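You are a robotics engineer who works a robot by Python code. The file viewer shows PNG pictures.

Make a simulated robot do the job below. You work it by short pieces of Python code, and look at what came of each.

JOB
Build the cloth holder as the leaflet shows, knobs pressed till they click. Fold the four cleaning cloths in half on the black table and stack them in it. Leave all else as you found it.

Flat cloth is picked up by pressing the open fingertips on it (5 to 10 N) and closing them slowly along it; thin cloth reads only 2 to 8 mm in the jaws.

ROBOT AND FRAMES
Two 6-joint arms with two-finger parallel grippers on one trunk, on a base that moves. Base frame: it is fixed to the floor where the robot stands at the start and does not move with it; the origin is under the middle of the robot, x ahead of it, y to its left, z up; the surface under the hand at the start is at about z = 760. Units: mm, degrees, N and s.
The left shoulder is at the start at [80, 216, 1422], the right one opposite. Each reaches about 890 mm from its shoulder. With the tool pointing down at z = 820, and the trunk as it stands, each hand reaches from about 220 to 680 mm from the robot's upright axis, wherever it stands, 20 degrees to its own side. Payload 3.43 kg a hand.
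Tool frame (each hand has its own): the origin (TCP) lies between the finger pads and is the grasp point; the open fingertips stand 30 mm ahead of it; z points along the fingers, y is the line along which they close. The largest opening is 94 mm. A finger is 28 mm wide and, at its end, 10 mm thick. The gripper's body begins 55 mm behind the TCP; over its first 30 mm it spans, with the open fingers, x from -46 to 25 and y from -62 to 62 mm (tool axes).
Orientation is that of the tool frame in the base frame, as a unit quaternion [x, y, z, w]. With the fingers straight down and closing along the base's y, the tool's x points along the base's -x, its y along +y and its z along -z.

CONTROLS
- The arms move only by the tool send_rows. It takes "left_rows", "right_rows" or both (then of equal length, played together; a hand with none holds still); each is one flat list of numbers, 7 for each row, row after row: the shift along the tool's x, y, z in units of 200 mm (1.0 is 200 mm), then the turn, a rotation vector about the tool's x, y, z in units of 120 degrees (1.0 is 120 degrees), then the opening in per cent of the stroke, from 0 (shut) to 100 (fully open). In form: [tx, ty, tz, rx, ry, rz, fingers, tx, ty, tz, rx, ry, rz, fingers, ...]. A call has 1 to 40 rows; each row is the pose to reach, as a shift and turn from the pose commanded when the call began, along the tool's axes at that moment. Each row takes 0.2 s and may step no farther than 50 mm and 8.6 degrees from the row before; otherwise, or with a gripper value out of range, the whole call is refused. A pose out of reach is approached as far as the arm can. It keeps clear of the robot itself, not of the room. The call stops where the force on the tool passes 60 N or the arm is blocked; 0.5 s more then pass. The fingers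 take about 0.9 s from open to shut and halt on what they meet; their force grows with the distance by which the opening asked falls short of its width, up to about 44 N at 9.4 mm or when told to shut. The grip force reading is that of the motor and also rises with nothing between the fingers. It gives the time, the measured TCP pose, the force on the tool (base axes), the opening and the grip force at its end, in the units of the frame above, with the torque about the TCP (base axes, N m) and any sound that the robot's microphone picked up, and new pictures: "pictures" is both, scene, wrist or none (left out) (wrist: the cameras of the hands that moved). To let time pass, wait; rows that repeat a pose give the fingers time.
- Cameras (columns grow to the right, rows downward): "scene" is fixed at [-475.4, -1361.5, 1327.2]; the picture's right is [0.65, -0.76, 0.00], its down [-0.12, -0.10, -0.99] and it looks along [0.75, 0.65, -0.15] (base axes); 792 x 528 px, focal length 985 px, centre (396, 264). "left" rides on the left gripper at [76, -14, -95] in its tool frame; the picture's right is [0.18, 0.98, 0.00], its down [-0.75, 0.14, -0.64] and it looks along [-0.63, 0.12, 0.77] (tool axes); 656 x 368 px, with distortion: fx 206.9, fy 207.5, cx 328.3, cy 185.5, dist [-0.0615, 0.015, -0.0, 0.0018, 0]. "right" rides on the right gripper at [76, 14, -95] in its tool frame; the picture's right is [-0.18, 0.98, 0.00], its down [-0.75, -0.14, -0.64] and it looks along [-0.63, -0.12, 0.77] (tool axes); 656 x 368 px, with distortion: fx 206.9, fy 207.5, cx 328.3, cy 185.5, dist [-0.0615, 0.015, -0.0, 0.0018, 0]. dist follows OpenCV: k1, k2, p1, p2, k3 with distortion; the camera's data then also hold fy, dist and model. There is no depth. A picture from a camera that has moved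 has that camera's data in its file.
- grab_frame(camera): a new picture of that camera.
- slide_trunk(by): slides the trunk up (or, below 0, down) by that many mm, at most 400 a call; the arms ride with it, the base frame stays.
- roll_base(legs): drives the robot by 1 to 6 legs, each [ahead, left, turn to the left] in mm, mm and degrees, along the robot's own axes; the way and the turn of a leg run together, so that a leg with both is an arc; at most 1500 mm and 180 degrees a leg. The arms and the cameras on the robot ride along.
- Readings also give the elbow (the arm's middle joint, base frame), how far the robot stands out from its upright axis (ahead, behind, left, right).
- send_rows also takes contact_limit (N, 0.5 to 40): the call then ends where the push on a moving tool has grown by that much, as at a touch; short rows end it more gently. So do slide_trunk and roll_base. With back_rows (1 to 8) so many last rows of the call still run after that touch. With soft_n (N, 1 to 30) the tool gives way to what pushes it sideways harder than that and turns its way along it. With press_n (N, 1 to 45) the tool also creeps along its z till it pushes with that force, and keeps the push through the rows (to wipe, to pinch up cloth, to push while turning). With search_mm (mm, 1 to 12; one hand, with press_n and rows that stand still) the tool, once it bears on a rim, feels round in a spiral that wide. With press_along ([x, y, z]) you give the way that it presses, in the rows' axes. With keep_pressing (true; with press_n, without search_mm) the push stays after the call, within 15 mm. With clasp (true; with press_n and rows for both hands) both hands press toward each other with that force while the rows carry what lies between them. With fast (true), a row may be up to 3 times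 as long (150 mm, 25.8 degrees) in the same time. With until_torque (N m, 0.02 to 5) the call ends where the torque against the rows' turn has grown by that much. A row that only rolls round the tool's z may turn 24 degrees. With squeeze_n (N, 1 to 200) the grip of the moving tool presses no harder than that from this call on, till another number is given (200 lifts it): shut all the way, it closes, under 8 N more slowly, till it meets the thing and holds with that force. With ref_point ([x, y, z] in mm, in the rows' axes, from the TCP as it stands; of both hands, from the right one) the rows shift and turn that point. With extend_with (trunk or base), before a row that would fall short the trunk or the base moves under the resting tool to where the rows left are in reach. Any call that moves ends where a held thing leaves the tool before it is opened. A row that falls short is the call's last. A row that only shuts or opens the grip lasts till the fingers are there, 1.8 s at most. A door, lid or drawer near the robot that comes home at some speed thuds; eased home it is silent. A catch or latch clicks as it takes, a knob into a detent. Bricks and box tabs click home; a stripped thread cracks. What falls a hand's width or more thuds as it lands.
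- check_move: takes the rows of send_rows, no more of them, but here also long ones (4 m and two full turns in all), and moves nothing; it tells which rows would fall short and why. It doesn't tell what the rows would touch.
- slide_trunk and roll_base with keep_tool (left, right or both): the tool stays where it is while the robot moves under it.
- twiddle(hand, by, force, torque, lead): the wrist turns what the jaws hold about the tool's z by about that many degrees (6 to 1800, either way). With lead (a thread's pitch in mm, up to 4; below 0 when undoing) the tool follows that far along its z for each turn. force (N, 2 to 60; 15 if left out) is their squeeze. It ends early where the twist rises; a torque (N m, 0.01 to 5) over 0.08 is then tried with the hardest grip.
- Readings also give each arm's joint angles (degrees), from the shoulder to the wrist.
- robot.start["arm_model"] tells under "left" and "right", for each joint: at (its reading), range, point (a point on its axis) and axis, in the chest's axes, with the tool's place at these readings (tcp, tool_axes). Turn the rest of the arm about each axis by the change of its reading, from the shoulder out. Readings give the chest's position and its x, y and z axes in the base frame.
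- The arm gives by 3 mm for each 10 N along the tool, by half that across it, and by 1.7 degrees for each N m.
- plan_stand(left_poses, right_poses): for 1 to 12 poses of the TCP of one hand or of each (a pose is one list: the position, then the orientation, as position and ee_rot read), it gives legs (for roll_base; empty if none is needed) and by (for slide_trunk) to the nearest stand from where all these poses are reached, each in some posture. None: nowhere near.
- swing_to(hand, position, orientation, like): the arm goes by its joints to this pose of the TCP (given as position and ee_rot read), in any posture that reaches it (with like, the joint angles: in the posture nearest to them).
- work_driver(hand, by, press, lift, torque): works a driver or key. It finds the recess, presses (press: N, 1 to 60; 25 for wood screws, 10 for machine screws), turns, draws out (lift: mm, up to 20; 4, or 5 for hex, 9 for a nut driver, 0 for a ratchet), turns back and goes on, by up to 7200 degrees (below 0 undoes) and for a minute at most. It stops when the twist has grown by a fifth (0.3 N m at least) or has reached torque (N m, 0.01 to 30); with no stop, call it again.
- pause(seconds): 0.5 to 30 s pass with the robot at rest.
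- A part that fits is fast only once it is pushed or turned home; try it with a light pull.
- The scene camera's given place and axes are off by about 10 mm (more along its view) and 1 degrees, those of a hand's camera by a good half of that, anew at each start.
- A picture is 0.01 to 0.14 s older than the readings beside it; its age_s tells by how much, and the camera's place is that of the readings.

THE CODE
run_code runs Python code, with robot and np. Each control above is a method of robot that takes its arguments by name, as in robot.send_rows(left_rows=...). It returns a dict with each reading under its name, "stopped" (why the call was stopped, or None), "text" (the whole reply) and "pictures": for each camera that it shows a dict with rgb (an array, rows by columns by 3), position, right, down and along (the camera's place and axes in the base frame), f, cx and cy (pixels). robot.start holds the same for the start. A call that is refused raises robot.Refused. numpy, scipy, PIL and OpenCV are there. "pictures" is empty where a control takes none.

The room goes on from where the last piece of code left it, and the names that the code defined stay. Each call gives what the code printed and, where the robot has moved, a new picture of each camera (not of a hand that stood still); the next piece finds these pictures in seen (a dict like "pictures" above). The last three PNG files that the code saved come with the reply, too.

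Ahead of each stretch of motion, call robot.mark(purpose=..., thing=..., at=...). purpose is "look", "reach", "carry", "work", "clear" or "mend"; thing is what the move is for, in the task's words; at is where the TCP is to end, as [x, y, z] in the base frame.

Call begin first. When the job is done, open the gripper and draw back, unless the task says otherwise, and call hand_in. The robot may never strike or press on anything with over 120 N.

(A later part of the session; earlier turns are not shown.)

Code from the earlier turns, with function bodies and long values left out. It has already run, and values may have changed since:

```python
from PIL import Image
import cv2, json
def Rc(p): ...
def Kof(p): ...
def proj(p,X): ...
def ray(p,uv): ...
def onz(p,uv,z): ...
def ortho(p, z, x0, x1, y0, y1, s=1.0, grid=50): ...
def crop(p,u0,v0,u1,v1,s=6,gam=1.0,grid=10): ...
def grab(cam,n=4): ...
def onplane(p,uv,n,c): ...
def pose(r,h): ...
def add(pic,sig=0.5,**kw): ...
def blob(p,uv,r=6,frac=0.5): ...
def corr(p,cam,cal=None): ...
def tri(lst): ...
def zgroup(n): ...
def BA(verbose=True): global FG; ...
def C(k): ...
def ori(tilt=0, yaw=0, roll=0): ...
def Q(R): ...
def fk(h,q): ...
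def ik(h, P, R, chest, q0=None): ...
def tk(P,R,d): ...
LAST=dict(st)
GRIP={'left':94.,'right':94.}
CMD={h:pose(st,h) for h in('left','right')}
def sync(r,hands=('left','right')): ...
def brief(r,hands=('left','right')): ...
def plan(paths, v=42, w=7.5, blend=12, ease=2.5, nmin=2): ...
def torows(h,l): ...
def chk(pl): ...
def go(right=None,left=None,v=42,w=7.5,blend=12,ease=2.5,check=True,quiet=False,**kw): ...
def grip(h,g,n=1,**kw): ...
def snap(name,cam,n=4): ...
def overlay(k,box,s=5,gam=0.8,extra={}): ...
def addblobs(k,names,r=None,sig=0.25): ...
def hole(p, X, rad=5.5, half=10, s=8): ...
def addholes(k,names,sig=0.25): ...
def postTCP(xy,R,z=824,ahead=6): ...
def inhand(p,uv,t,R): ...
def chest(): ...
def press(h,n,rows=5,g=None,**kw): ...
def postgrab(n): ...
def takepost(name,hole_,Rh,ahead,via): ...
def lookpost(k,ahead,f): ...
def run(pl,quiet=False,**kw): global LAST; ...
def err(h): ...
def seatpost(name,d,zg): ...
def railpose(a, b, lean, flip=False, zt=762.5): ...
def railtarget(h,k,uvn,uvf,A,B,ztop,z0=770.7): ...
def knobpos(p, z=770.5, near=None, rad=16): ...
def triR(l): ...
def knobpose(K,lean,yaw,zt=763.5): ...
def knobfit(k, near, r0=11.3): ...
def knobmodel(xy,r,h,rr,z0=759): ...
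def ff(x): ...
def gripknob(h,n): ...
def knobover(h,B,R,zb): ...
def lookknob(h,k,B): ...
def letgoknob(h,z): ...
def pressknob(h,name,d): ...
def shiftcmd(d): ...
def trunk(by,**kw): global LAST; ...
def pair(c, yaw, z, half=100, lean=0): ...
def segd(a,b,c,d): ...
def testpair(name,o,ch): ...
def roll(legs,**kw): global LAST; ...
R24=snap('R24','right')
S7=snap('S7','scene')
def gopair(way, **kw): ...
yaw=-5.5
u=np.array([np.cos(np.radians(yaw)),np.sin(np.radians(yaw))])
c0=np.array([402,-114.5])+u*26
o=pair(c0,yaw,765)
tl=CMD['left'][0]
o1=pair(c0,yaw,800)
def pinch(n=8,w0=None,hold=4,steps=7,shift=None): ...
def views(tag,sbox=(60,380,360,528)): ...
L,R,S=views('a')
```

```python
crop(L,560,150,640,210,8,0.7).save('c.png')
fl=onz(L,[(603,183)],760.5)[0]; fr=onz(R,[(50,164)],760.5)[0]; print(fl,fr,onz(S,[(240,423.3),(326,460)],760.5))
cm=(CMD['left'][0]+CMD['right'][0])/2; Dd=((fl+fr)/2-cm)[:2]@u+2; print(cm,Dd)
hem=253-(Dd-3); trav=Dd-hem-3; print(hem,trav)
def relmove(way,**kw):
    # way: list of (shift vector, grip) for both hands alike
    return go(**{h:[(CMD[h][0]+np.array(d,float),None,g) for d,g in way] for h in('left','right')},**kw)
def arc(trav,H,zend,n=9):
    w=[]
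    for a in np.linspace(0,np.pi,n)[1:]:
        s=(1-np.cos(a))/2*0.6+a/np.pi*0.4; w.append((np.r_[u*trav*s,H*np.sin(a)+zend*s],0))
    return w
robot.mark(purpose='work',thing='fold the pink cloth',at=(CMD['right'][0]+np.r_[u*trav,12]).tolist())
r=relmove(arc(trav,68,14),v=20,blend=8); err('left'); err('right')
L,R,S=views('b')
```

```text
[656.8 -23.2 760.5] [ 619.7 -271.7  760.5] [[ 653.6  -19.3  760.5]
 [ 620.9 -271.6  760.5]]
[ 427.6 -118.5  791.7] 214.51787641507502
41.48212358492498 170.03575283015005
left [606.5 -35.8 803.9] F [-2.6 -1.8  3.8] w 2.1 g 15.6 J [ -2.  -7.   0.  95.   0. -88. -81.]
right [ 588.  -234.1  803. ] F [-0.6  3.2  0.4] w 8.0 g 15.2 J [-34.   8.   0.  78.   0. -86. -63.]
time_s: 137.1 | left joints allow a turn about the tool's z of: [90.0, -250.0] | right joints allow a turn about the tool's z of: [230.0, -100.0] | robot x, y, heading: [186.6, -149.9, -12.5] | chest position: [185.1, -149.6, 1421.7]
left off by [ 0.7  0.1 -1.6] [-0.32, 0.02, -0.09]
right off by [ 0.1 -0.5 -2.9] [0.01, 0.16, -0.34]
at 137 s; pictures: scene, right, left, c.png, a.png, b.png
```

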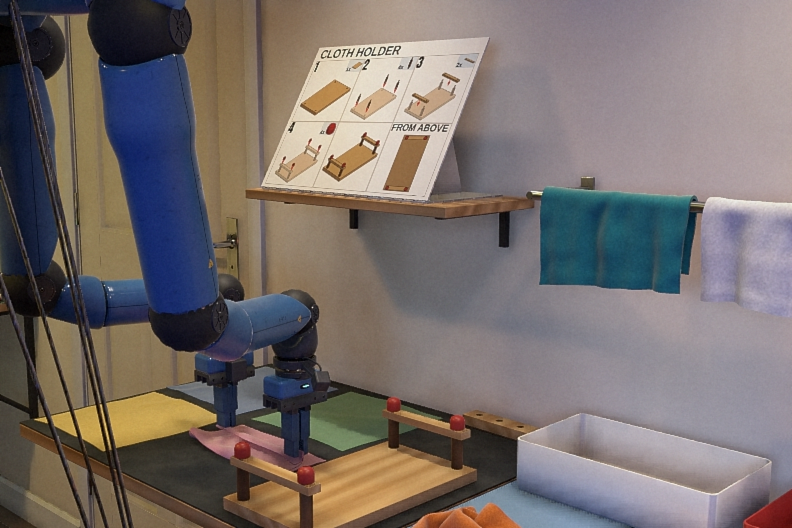

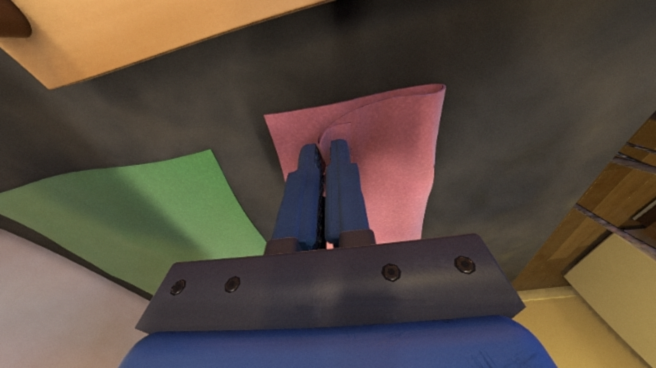

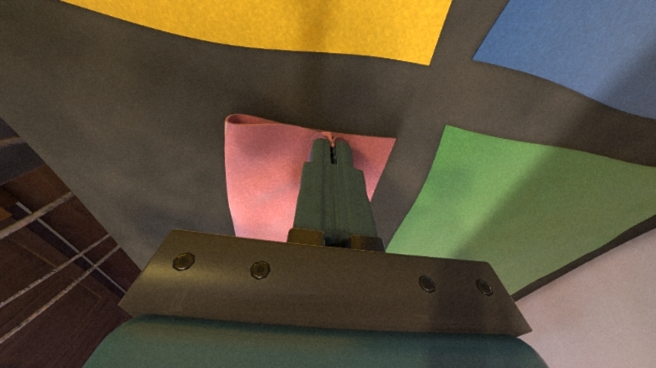

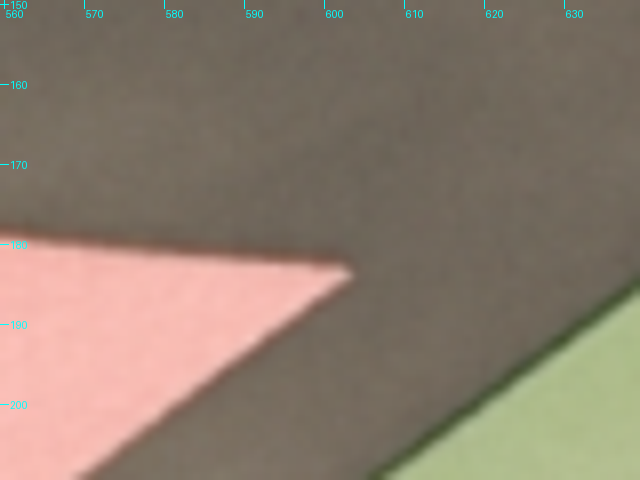

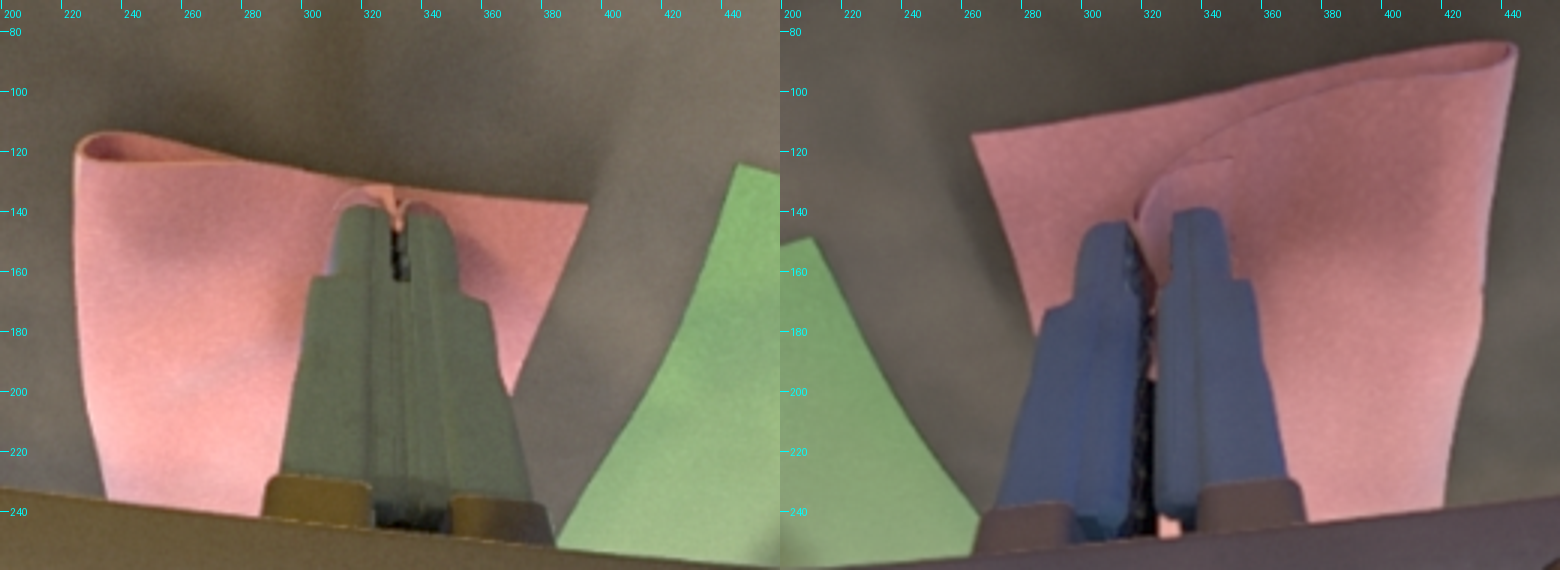

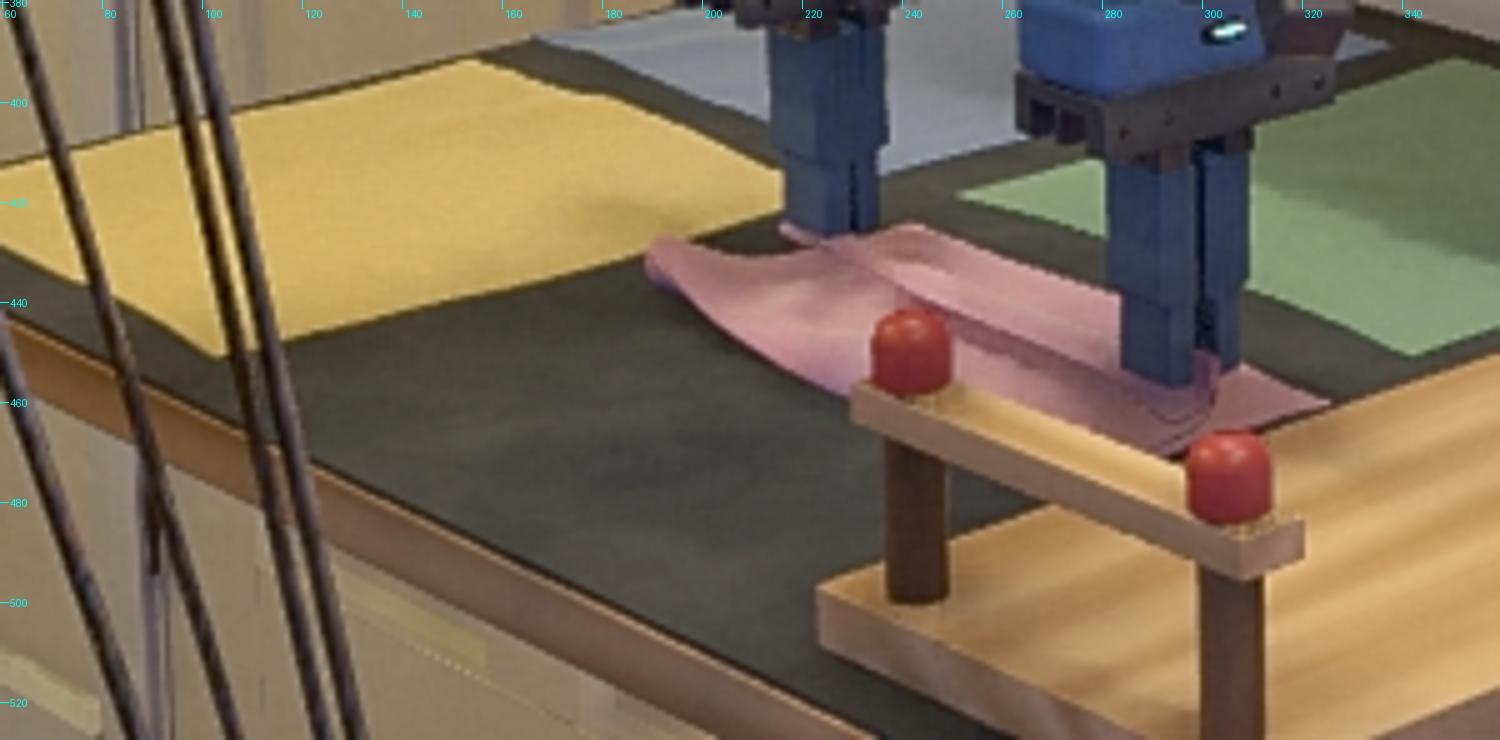

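```python
a=onz(L,[(224.5,121)],767)[0]; b=onz(L,[(395.5,137.5)],761)[0]; c=onz(R,[(445,86)],767)[0]; d=onz(R,[(263,114)],761)[0]
print('left fold',a,'far',b,(b-a)[:2]@u,'tcp to far',(b-pose(LAST,'left')[0])[:2]@u); print('right fold',c,'far',d,(d-c)[:2]@u,'tcp to far',(d-pose(LAST,'right')[0])[:2]@u)
ortho(L,764,450,700,-300,30,3,25).save('a.png'); ortho(R,764,450,700,-300,30,3,25).save('b.png')
```

```text
left fold [539.3 -17.  767. ] far [653.3 -22.4 761. ] 113.96577596549604 tcp to far 45.30287899050789
right fold [ 510.6 -261.   767. ] far [ 620.6 -272.7  761. ] 110.69311250800538 tcp to far 36.20137262705898
at 137 s; pictures: a.png, b.png
```

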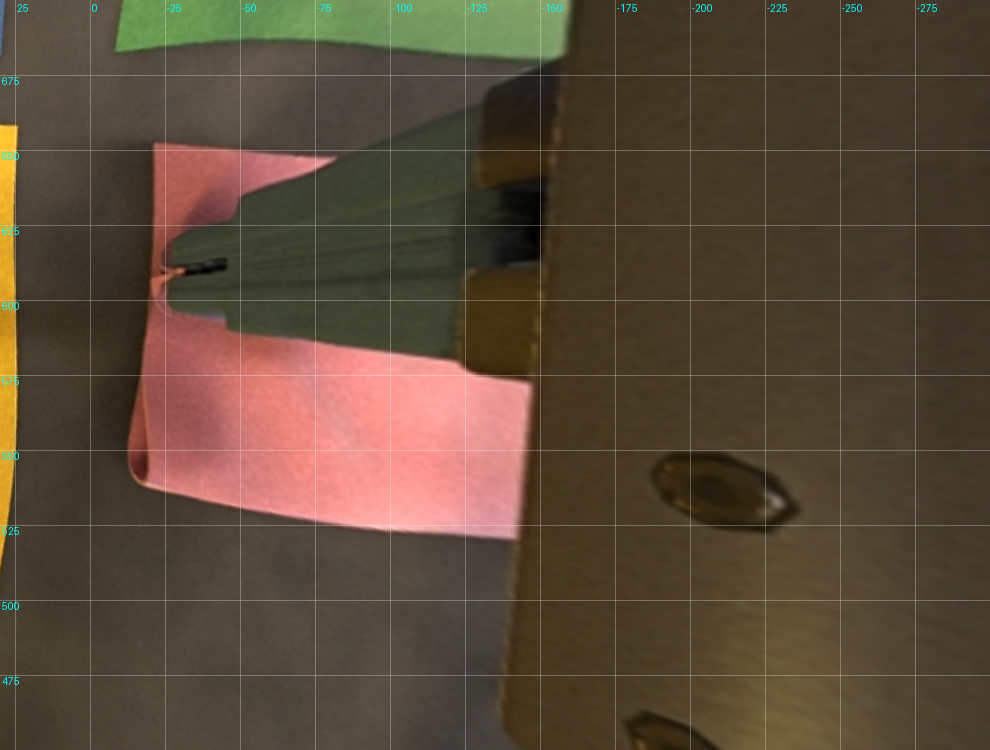

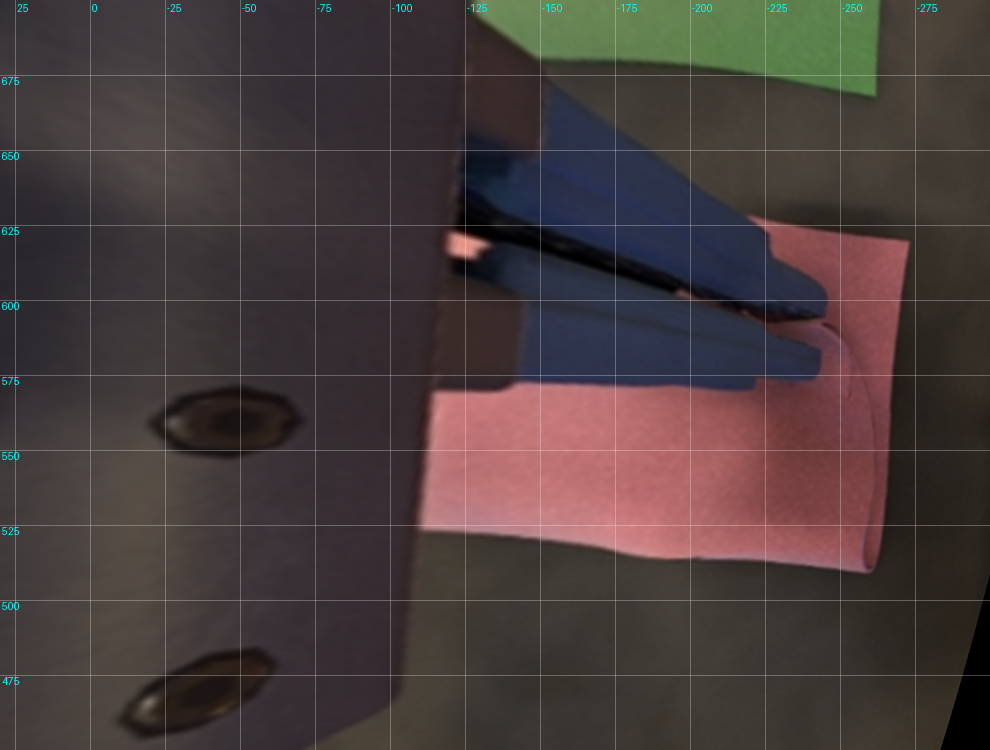

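```python
robot.mark(purpose='clear',thing='pink cloth',at=(CMD['right'][0]+[0,0,40]).tolist())
u3=np.r_[u,0]; tl,Rl=CMD['left']; tr,Rr=CMD['right']
r=run({'left':[(tl-u3*1,Rl,15),(tl-u3*2+[0,0,1],Rl,30),(tl-u3*2+[0,0,3],Rl,36),(tl-u3*2+[0,0,10],Rl,36),(tl-u3*2+[0,0,25],Rl,36),(tl-u3*10+[0,0,38],Rl,36),(tl-u3*25+[0,0,42],Rl,36),(tl-u3*35+[0,0,42],Rl,36)],
       'right':[(tr-u3*3,Rr,15),(tr-u3*6+[0,0,1],Rr,30),(tr-u3*7+[0,0,3],Rr,36),(tr-u3*7+[0,0,10],Rr,36),(tr-u3*7+[0,0,25],Rr,36),(tr-u3*15+[0,0,38],Rr,36),(tr-u3*30+[0,0,42],Rr,36),(tr-u3*40+[0,0,42],Rr,36)]})
L,R,S=views('c')
im=Image.new('RGB',(1980,750)); im.paste(ortho(L,764,450,700,-300,30,3,25),(0,0)); im.paste(ortho(R,764,450,700,-300,30,3,25),(990,0)); im.save('c.png')
```

```text
left [571.5 -32.  844.5] F [0.1 1.5 0.5] w 36.4 g 0.2 J [ -4. -13.   0. 108.  -0. -95. -79.]
right [ 547.5 -230.7  843.9] F [ 1.7  1.4 -0.7] w 36.0 g 0.1 J [-36.   1.   0.  94.   0. -95. -60.]
time_s: 139.2 | left joints allow a turn about the tool's z of: [90.0, -250.0] | right joints allow a turn about the tool's z of: [230.0, -110.0] | robot x, y, heading: [186.6, -149.9, -12.5] | chest position: [185.8, -149.7, 1421.6]
at 139 s; pictures: scene, right, left, a.png, b.png, c.png
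```

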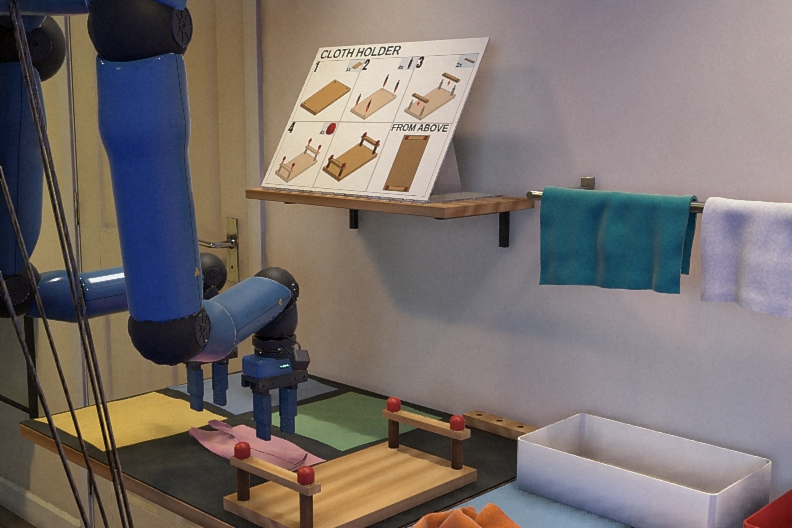

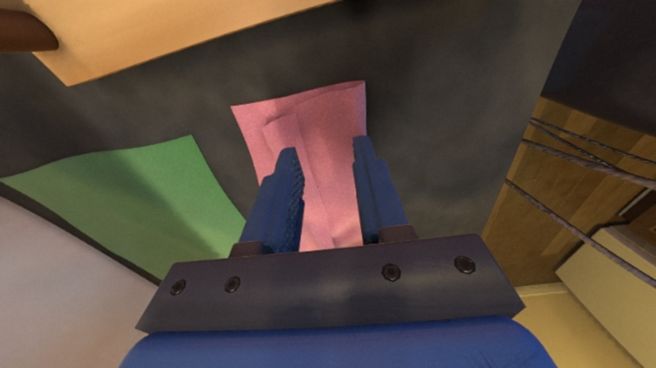

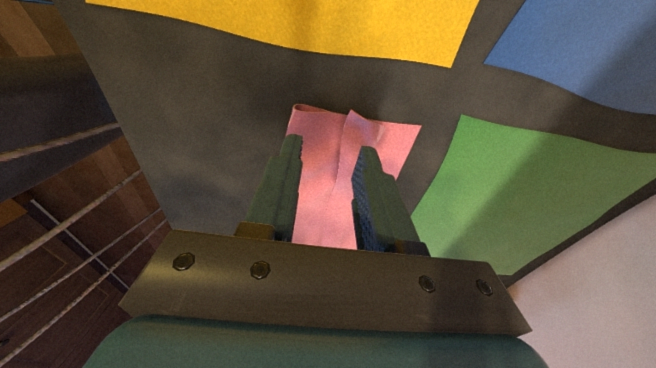

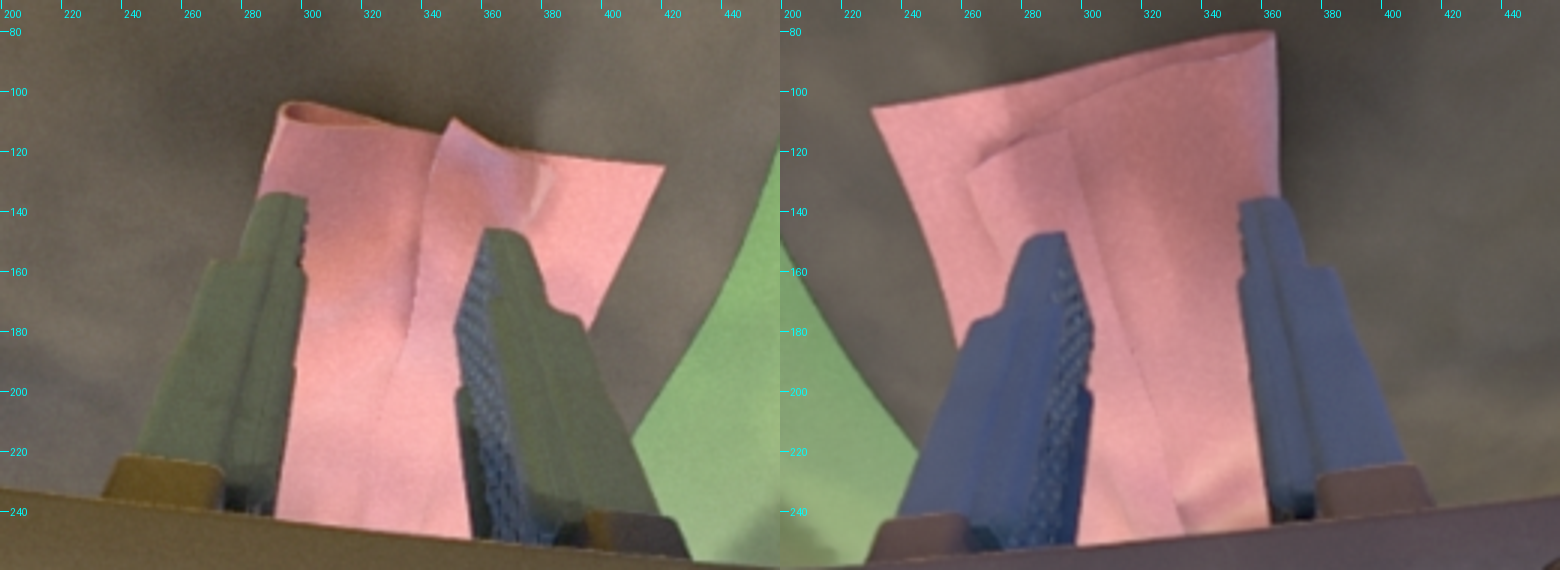

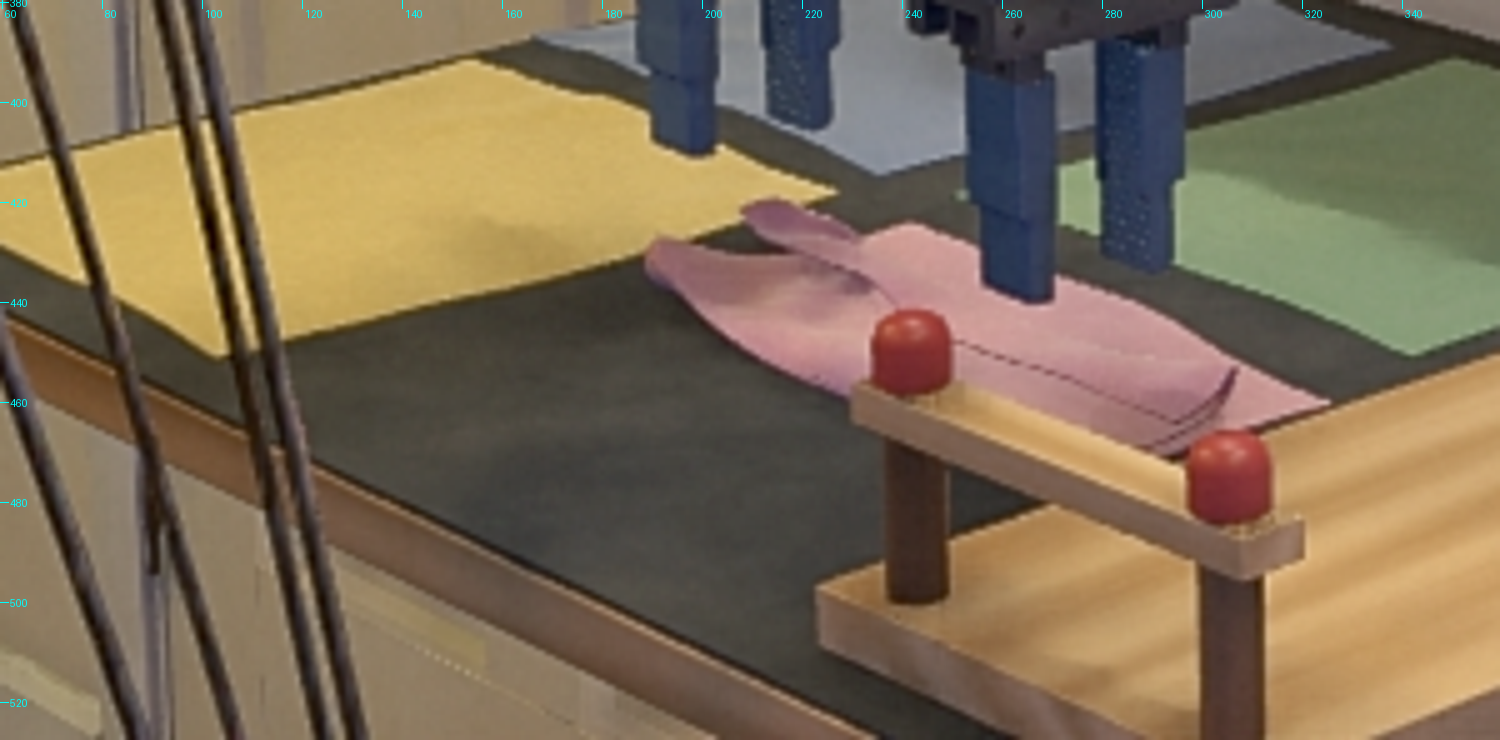

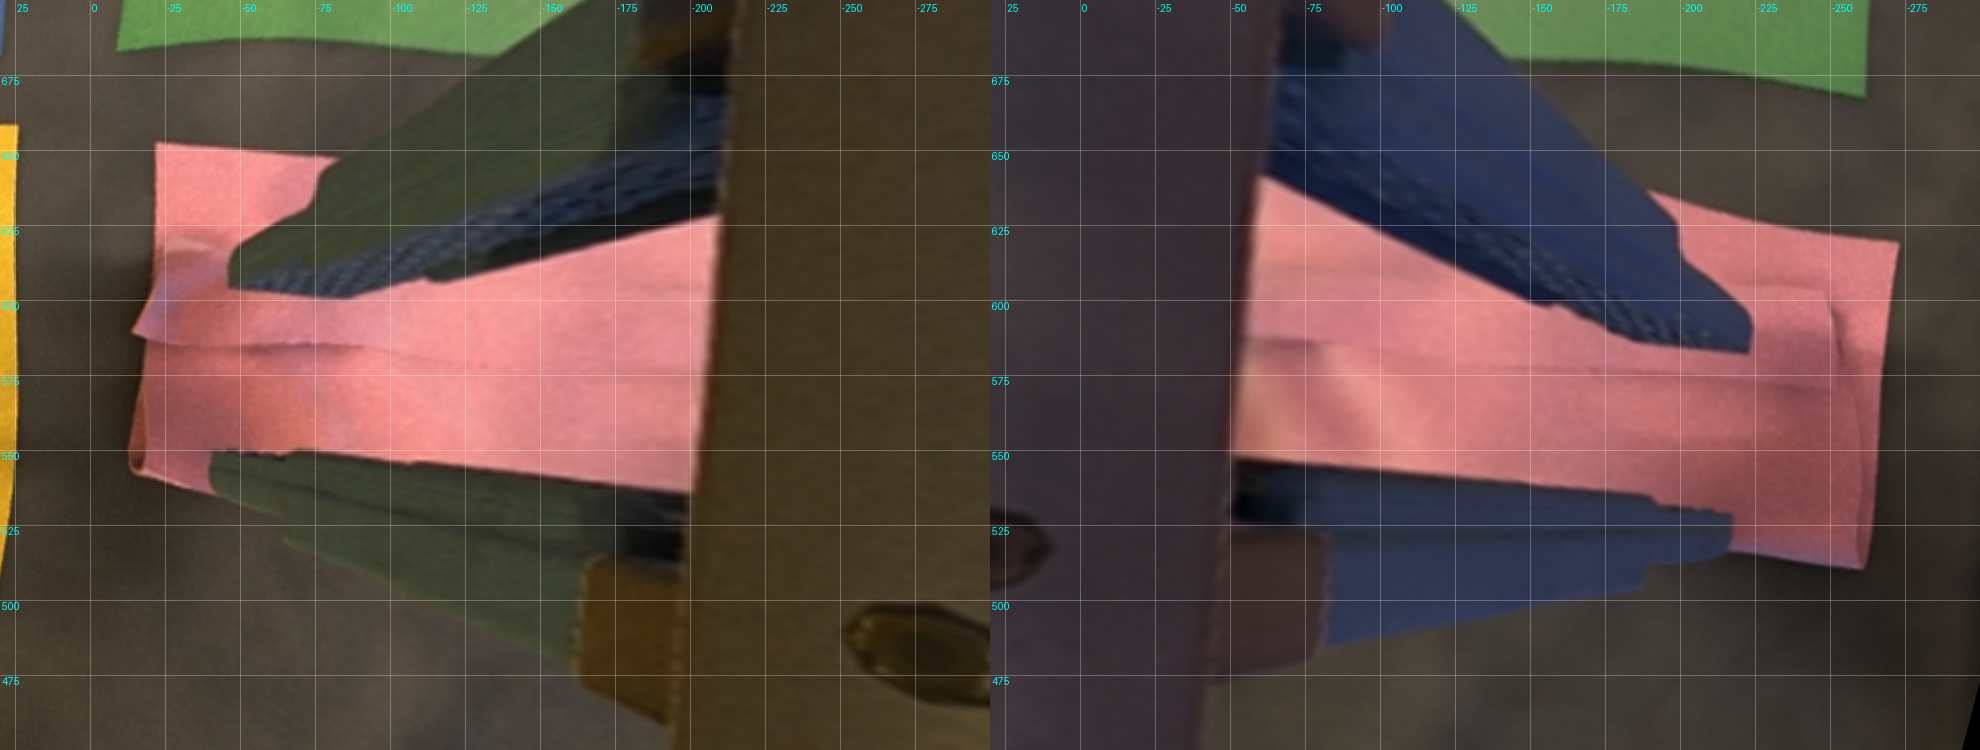

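```python
L=snap('Lc','left',8); R=snap('Rc','right',8); S=snap('Sc','scene',8)
def enh(p,box,s):
    im=np.array(crop(p,*box,s,1,0)).astype(float); g=im.mean(2); bl=cv2.GaussianBlur(g,(0,0),25); return Image.fromarray(np.clip(im+((g-bl)*1.5)[...,None],0,255).astype(np.uint8))
enh(L,(275,90,435,200),10).save('a.png'); enh(R,(220,70,380,180),10).save('b.png'); enh(S,(180,410,335,480),10).save('c.png')
```

```text
at 139 s; pictures: a.png, b.png, c.png
```

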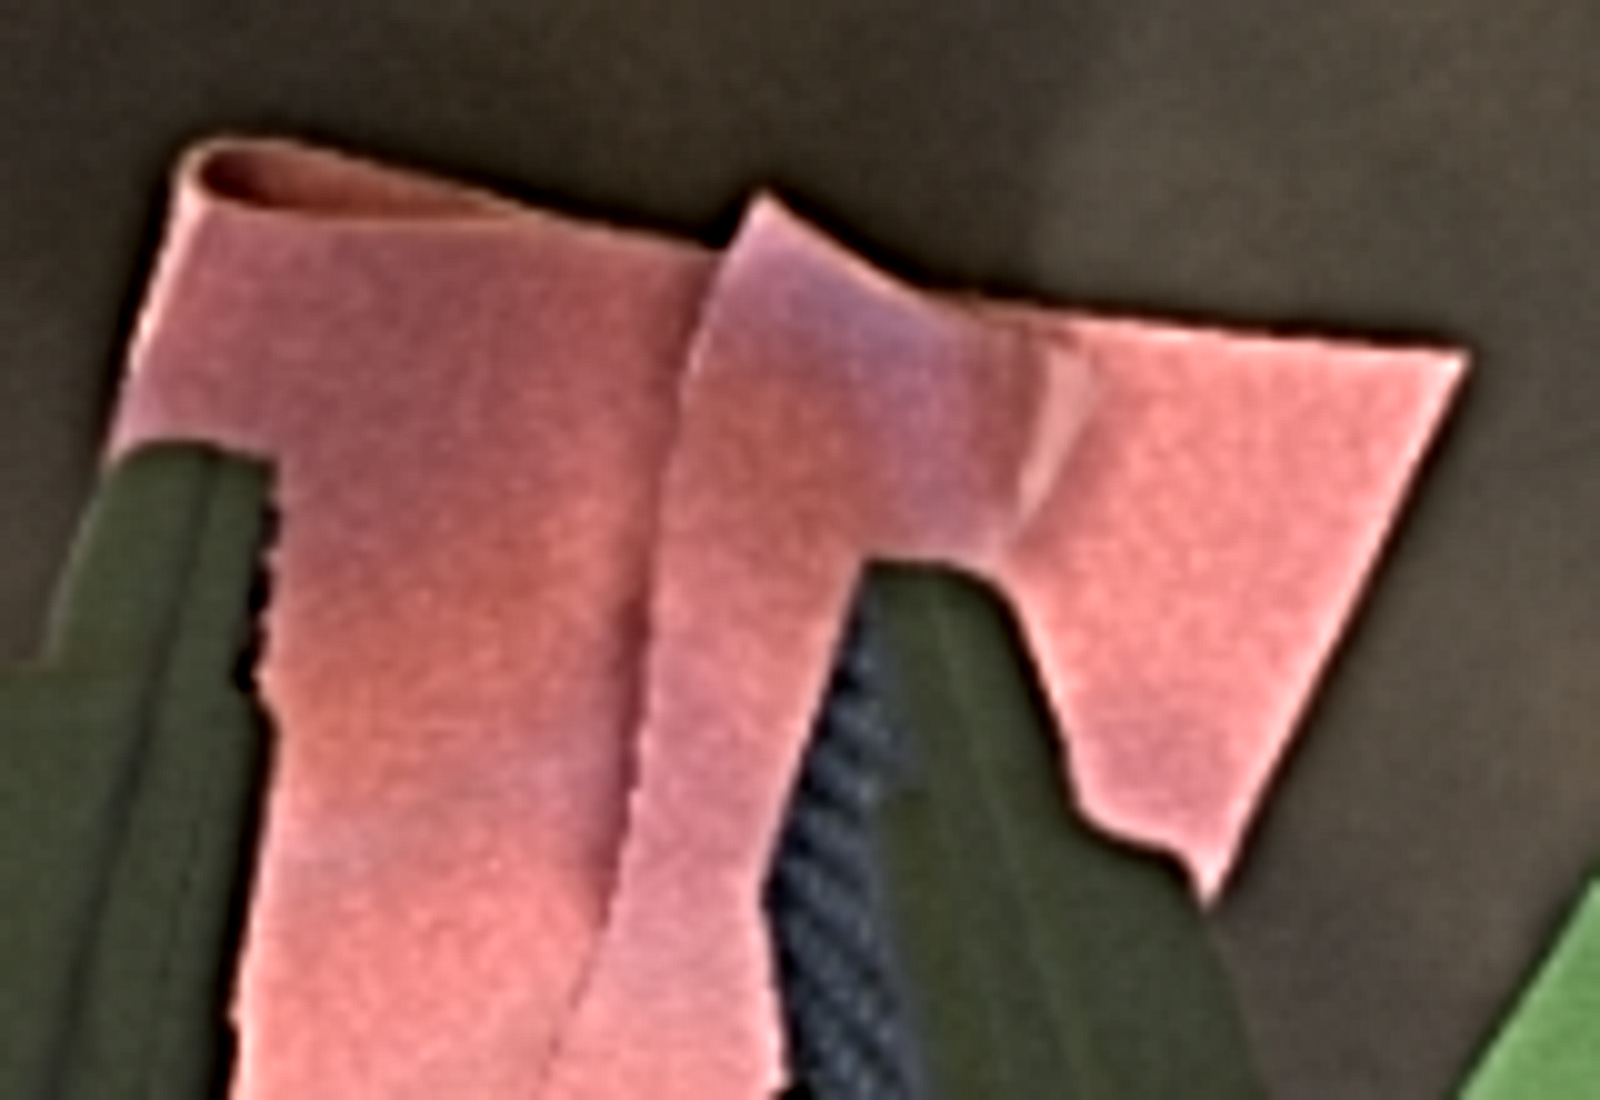

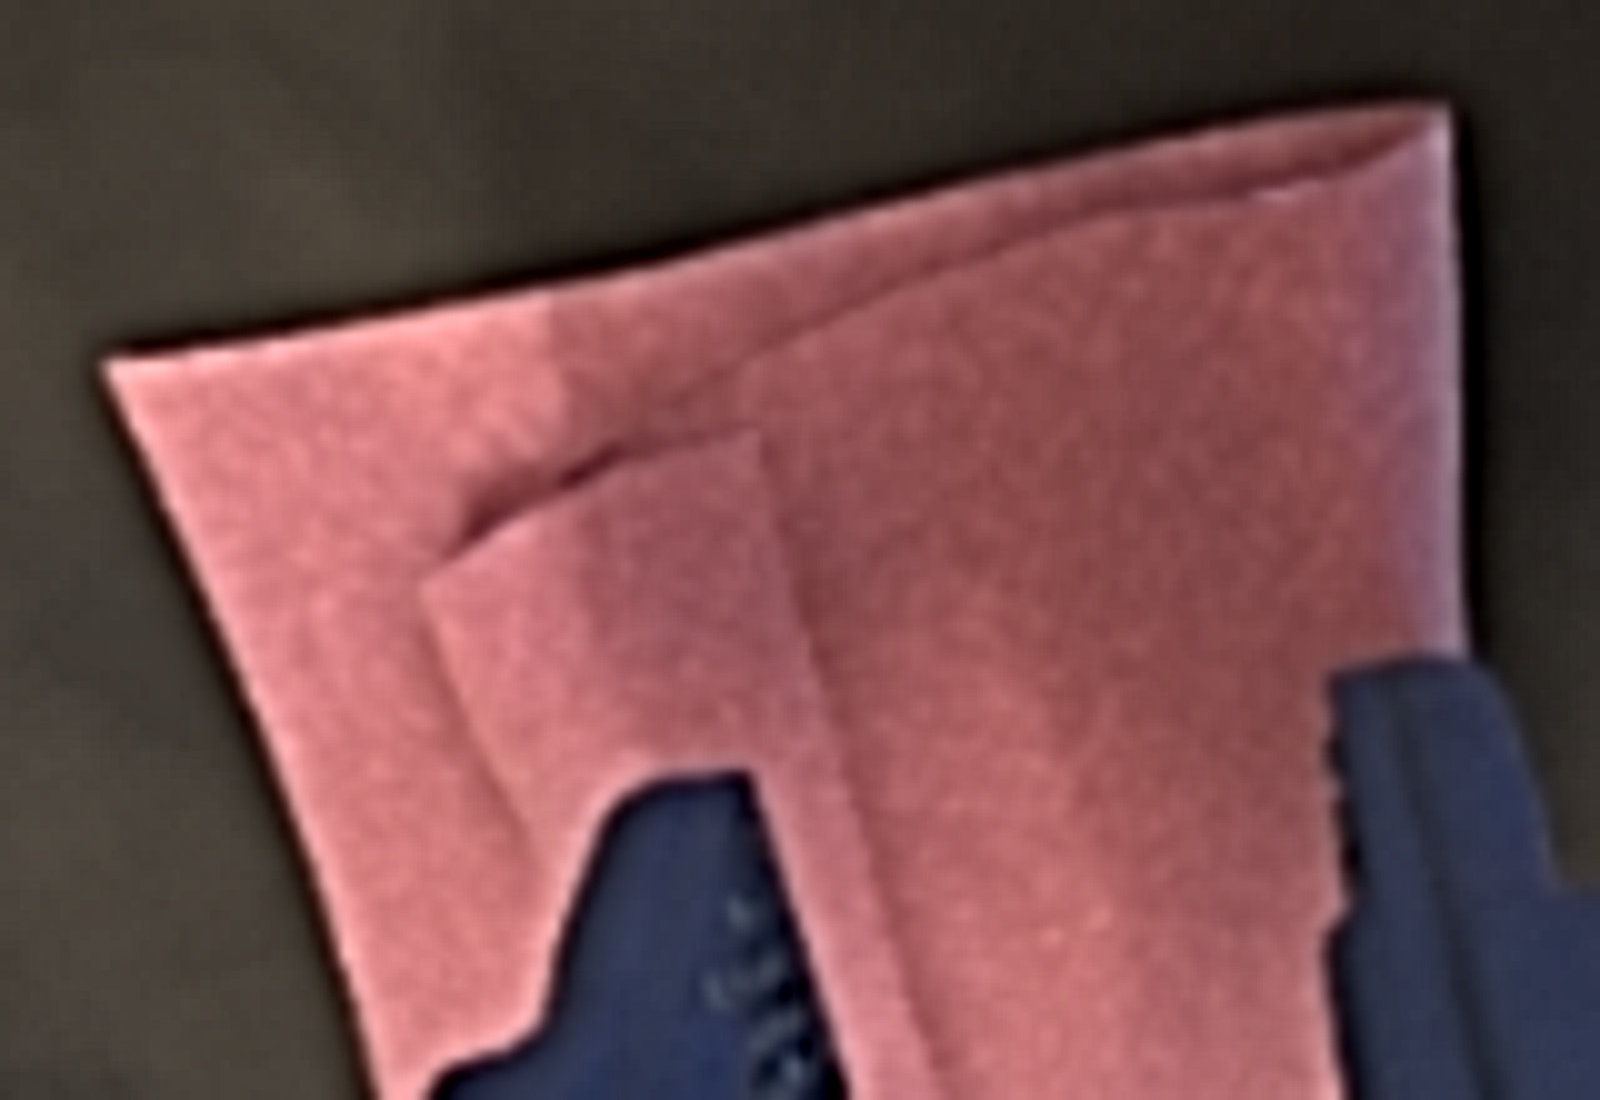

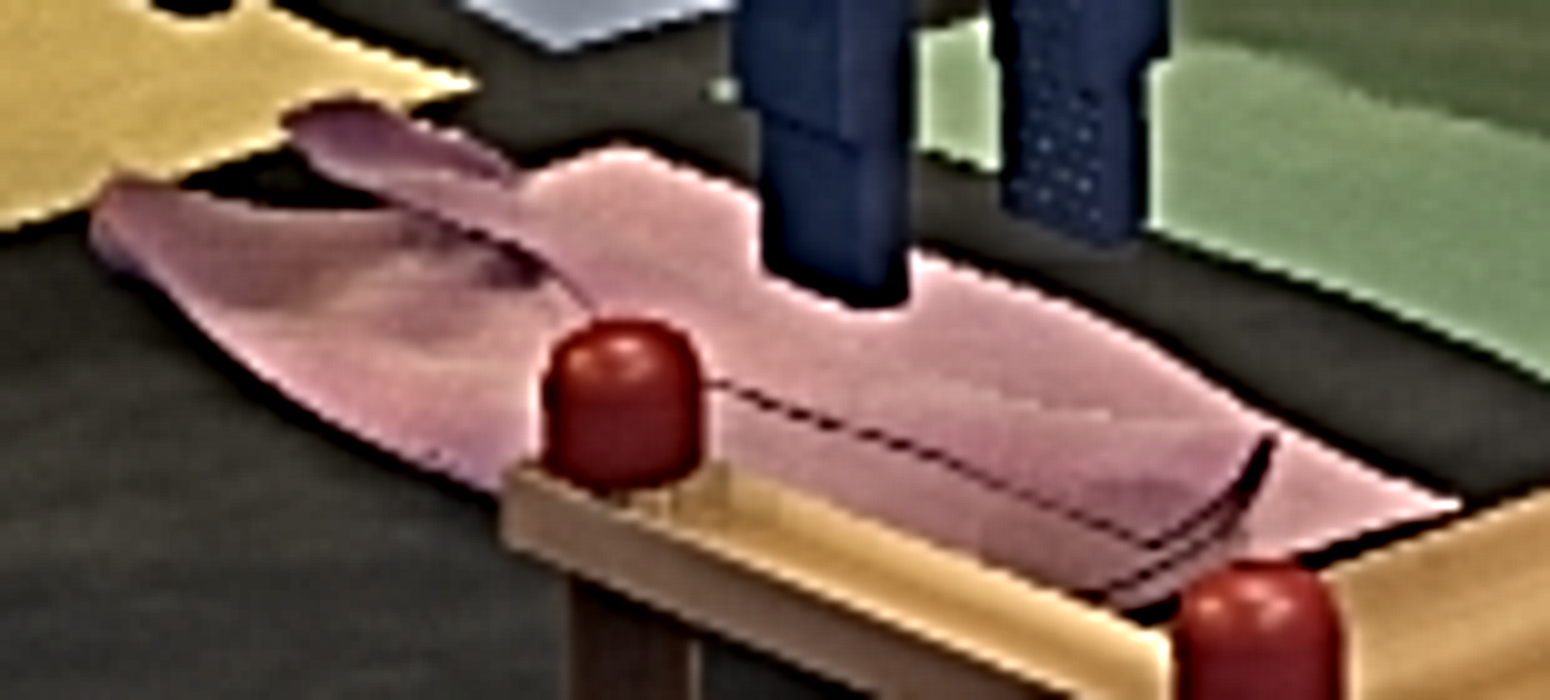

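```python
yaw=-6.5; u=np.array([np.cos(np.radians(yaw)),np.sin(np.radians(yaw))]); u3=np.r_[u,0]
fl=np.array([534,-42.]); fr=np.array([513.5,-238.]); cf=(fl+fr)/2
o=pair(cf+u*9,yaw,771,half=98.5,lean=6); o1=pair(cf+u*9,yaw,790,half=98.5,lean=6)
robot.mark(purpose='mend',thing='pink cloth',at=o['right'][0].tolist())
r=gopair([(o1,38),(o,38)],v=20,ease=1.5); err('left'); err('right')
L,R,S=views('d')
```

```text
left [541.1 -42.8 797.4] F [-0.9  1.   1.6] w 36.4 g 0.0 J [-10. -20.   0. 104.  -2. -79. -74.]
right [ 518.6 -239.3  797.1] F [-0.1  0.5  0.2] w 36.0 g 0.1 J [-39.  -6.   0.  92.  -3. -82. -57.]
time_s: 140.7 | left joints allow a turn about the tool's z of: [90.0, -240.0] | right joints allow a turn about the tool's z of: [220.0, -110.0] | robot x, y, heading: [186.7, -149.9, -12.5] | chest position: [185.9, -149.8, 1421.6]
left off by [ 0.4 -0.  -3.4] [0.02, -0.01, 0.01]
right off by [ 0.2 -0.8 -3.7] [-0.05, 0.4, 0.16]
at 141 s; pictures: scene, right, left, a.png, b.png
```

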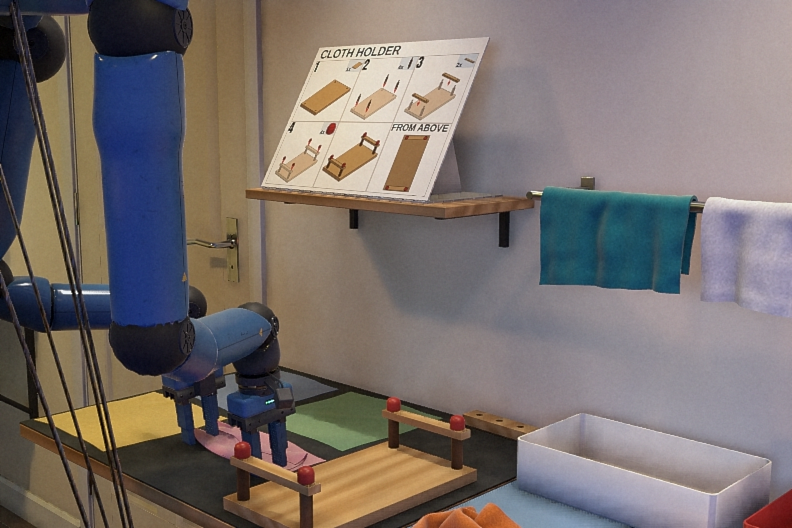

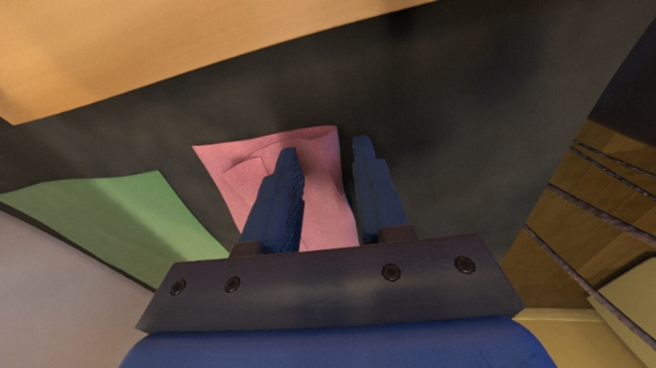

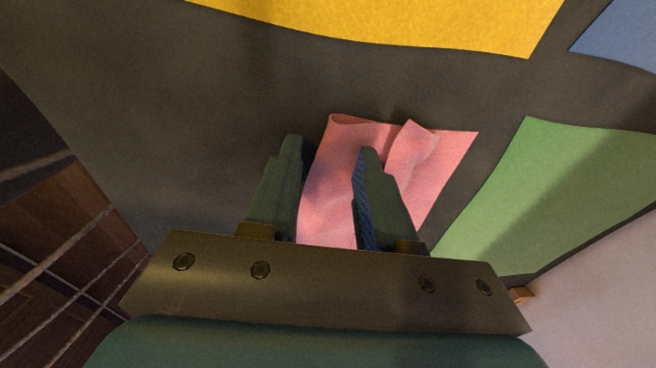

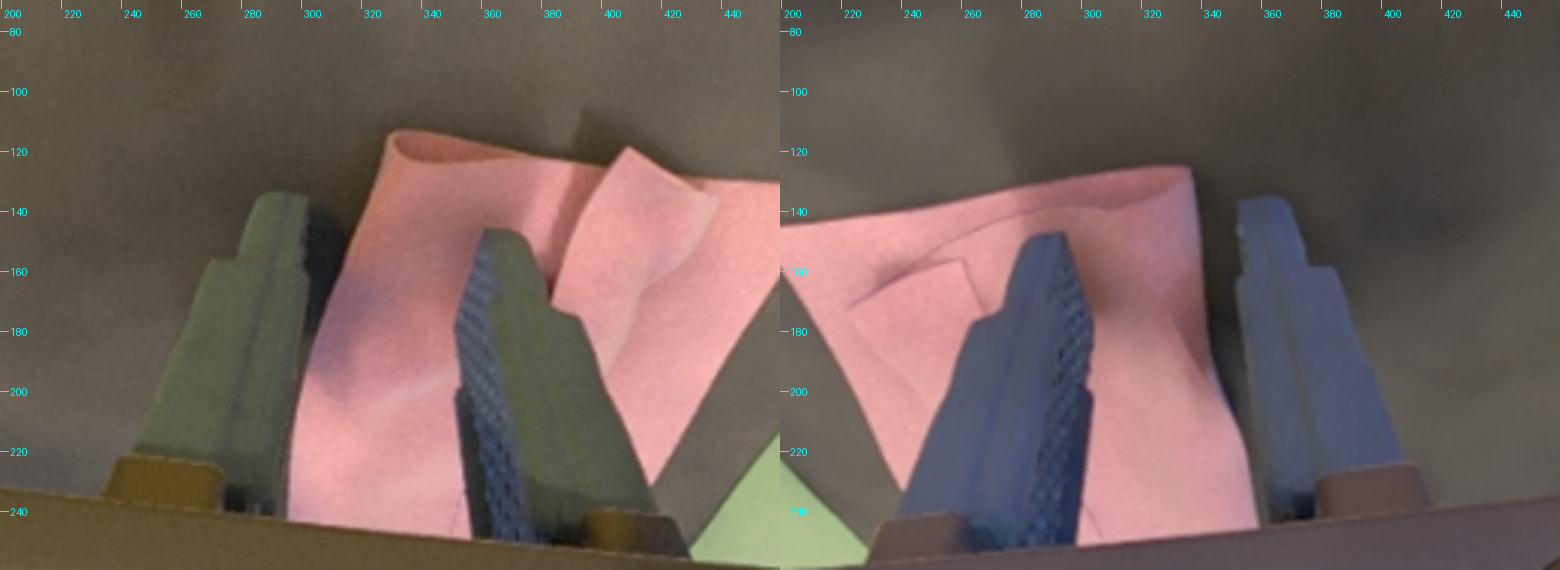

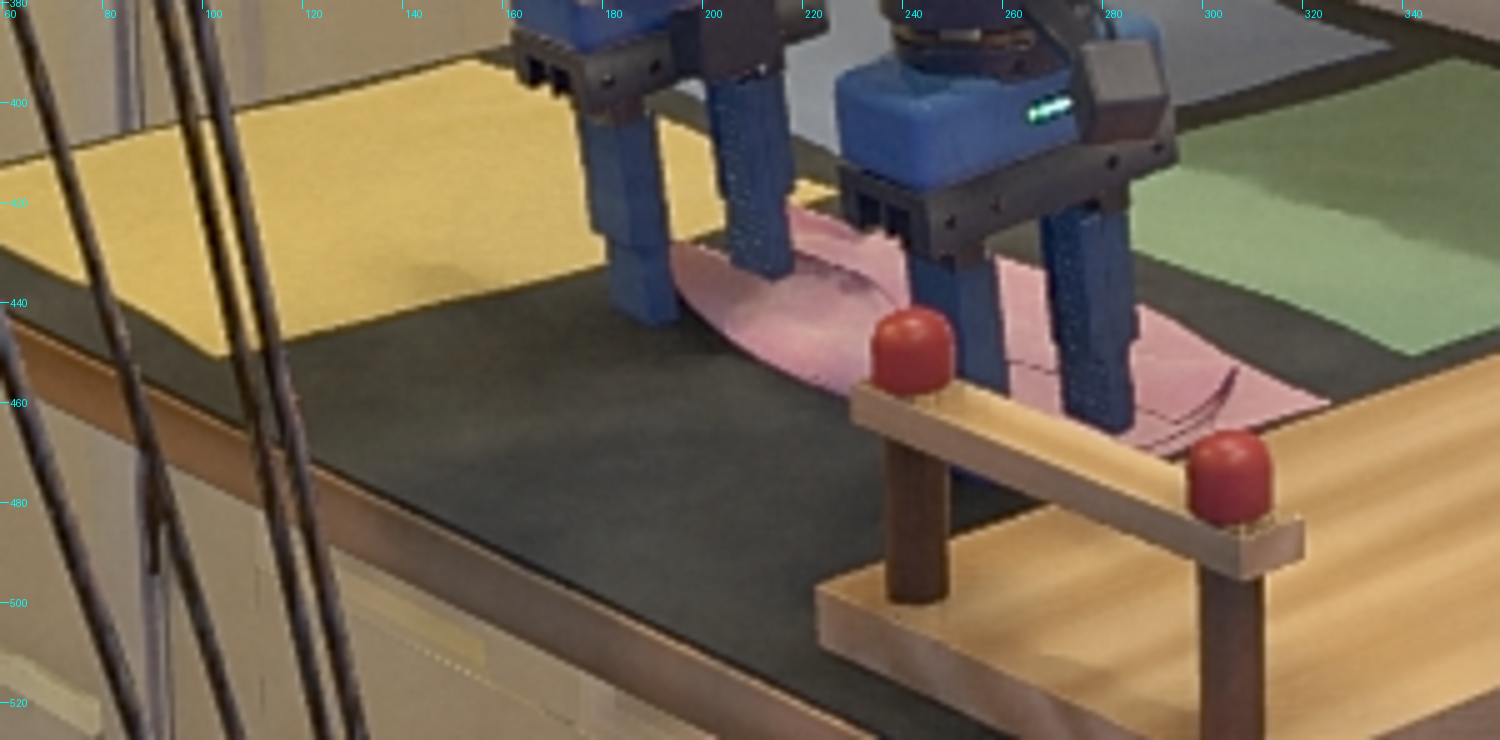

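```python
def fixcmd(bias=-1.0):
    for h in CMD:
        m=pose(LAST,h)[0]; CMD[h]=(m-[0,0,bias],CMD[h][1])
def pinch(n=7,hold=3,steps=8,shift=None):
    pl={}
    for h in('left','right'):
        t,R=CMD[h]; g0=GRIP[h]; sh=np.zeros(3) if shift is None else shift
        pl[h]=[(t,R,g0)]*hold+[(t+sh*(i+1)/steps,R,g0*(1-(i+1)/steps)) for i in range(steps)]+[(t+sh,R,0)]
    r=run(pl,press_n=n)
    for h in pl: CMD[h]=(CMD[h][0]+CMD[h][1][:,2]*n*0.28,CMD[h][1])
    return r
fixcmd()
r=pinch(7,shift=u3*14)
L,R,S=views('e')
```

```text
left [553.2 -43.6 791.5] F [-6.4  2.1  6.5] w 4.5 g 8.4 J [ -9. -17.   0. 101.  -2. -79. -75.]
right [ 530.  -240.9  794.4] F [-5.3 -0.1  6.6] w 7.0 g 8.5 J [-38.  -4.   0.  90.  -3. -81. -58.]
time_s: 143.5 | left joints allow a turn about the tool's z of: [90.0, -240.0] | right joints allow a turn about the tool's z of: [230.0, -110.0] | robot x, y, heading: [186.7, -149.9, -12.5] | chest position: [182.9, -149.3, 1421.6]
at 144 s; pictures: scene, right, left, a.png, b.png
```

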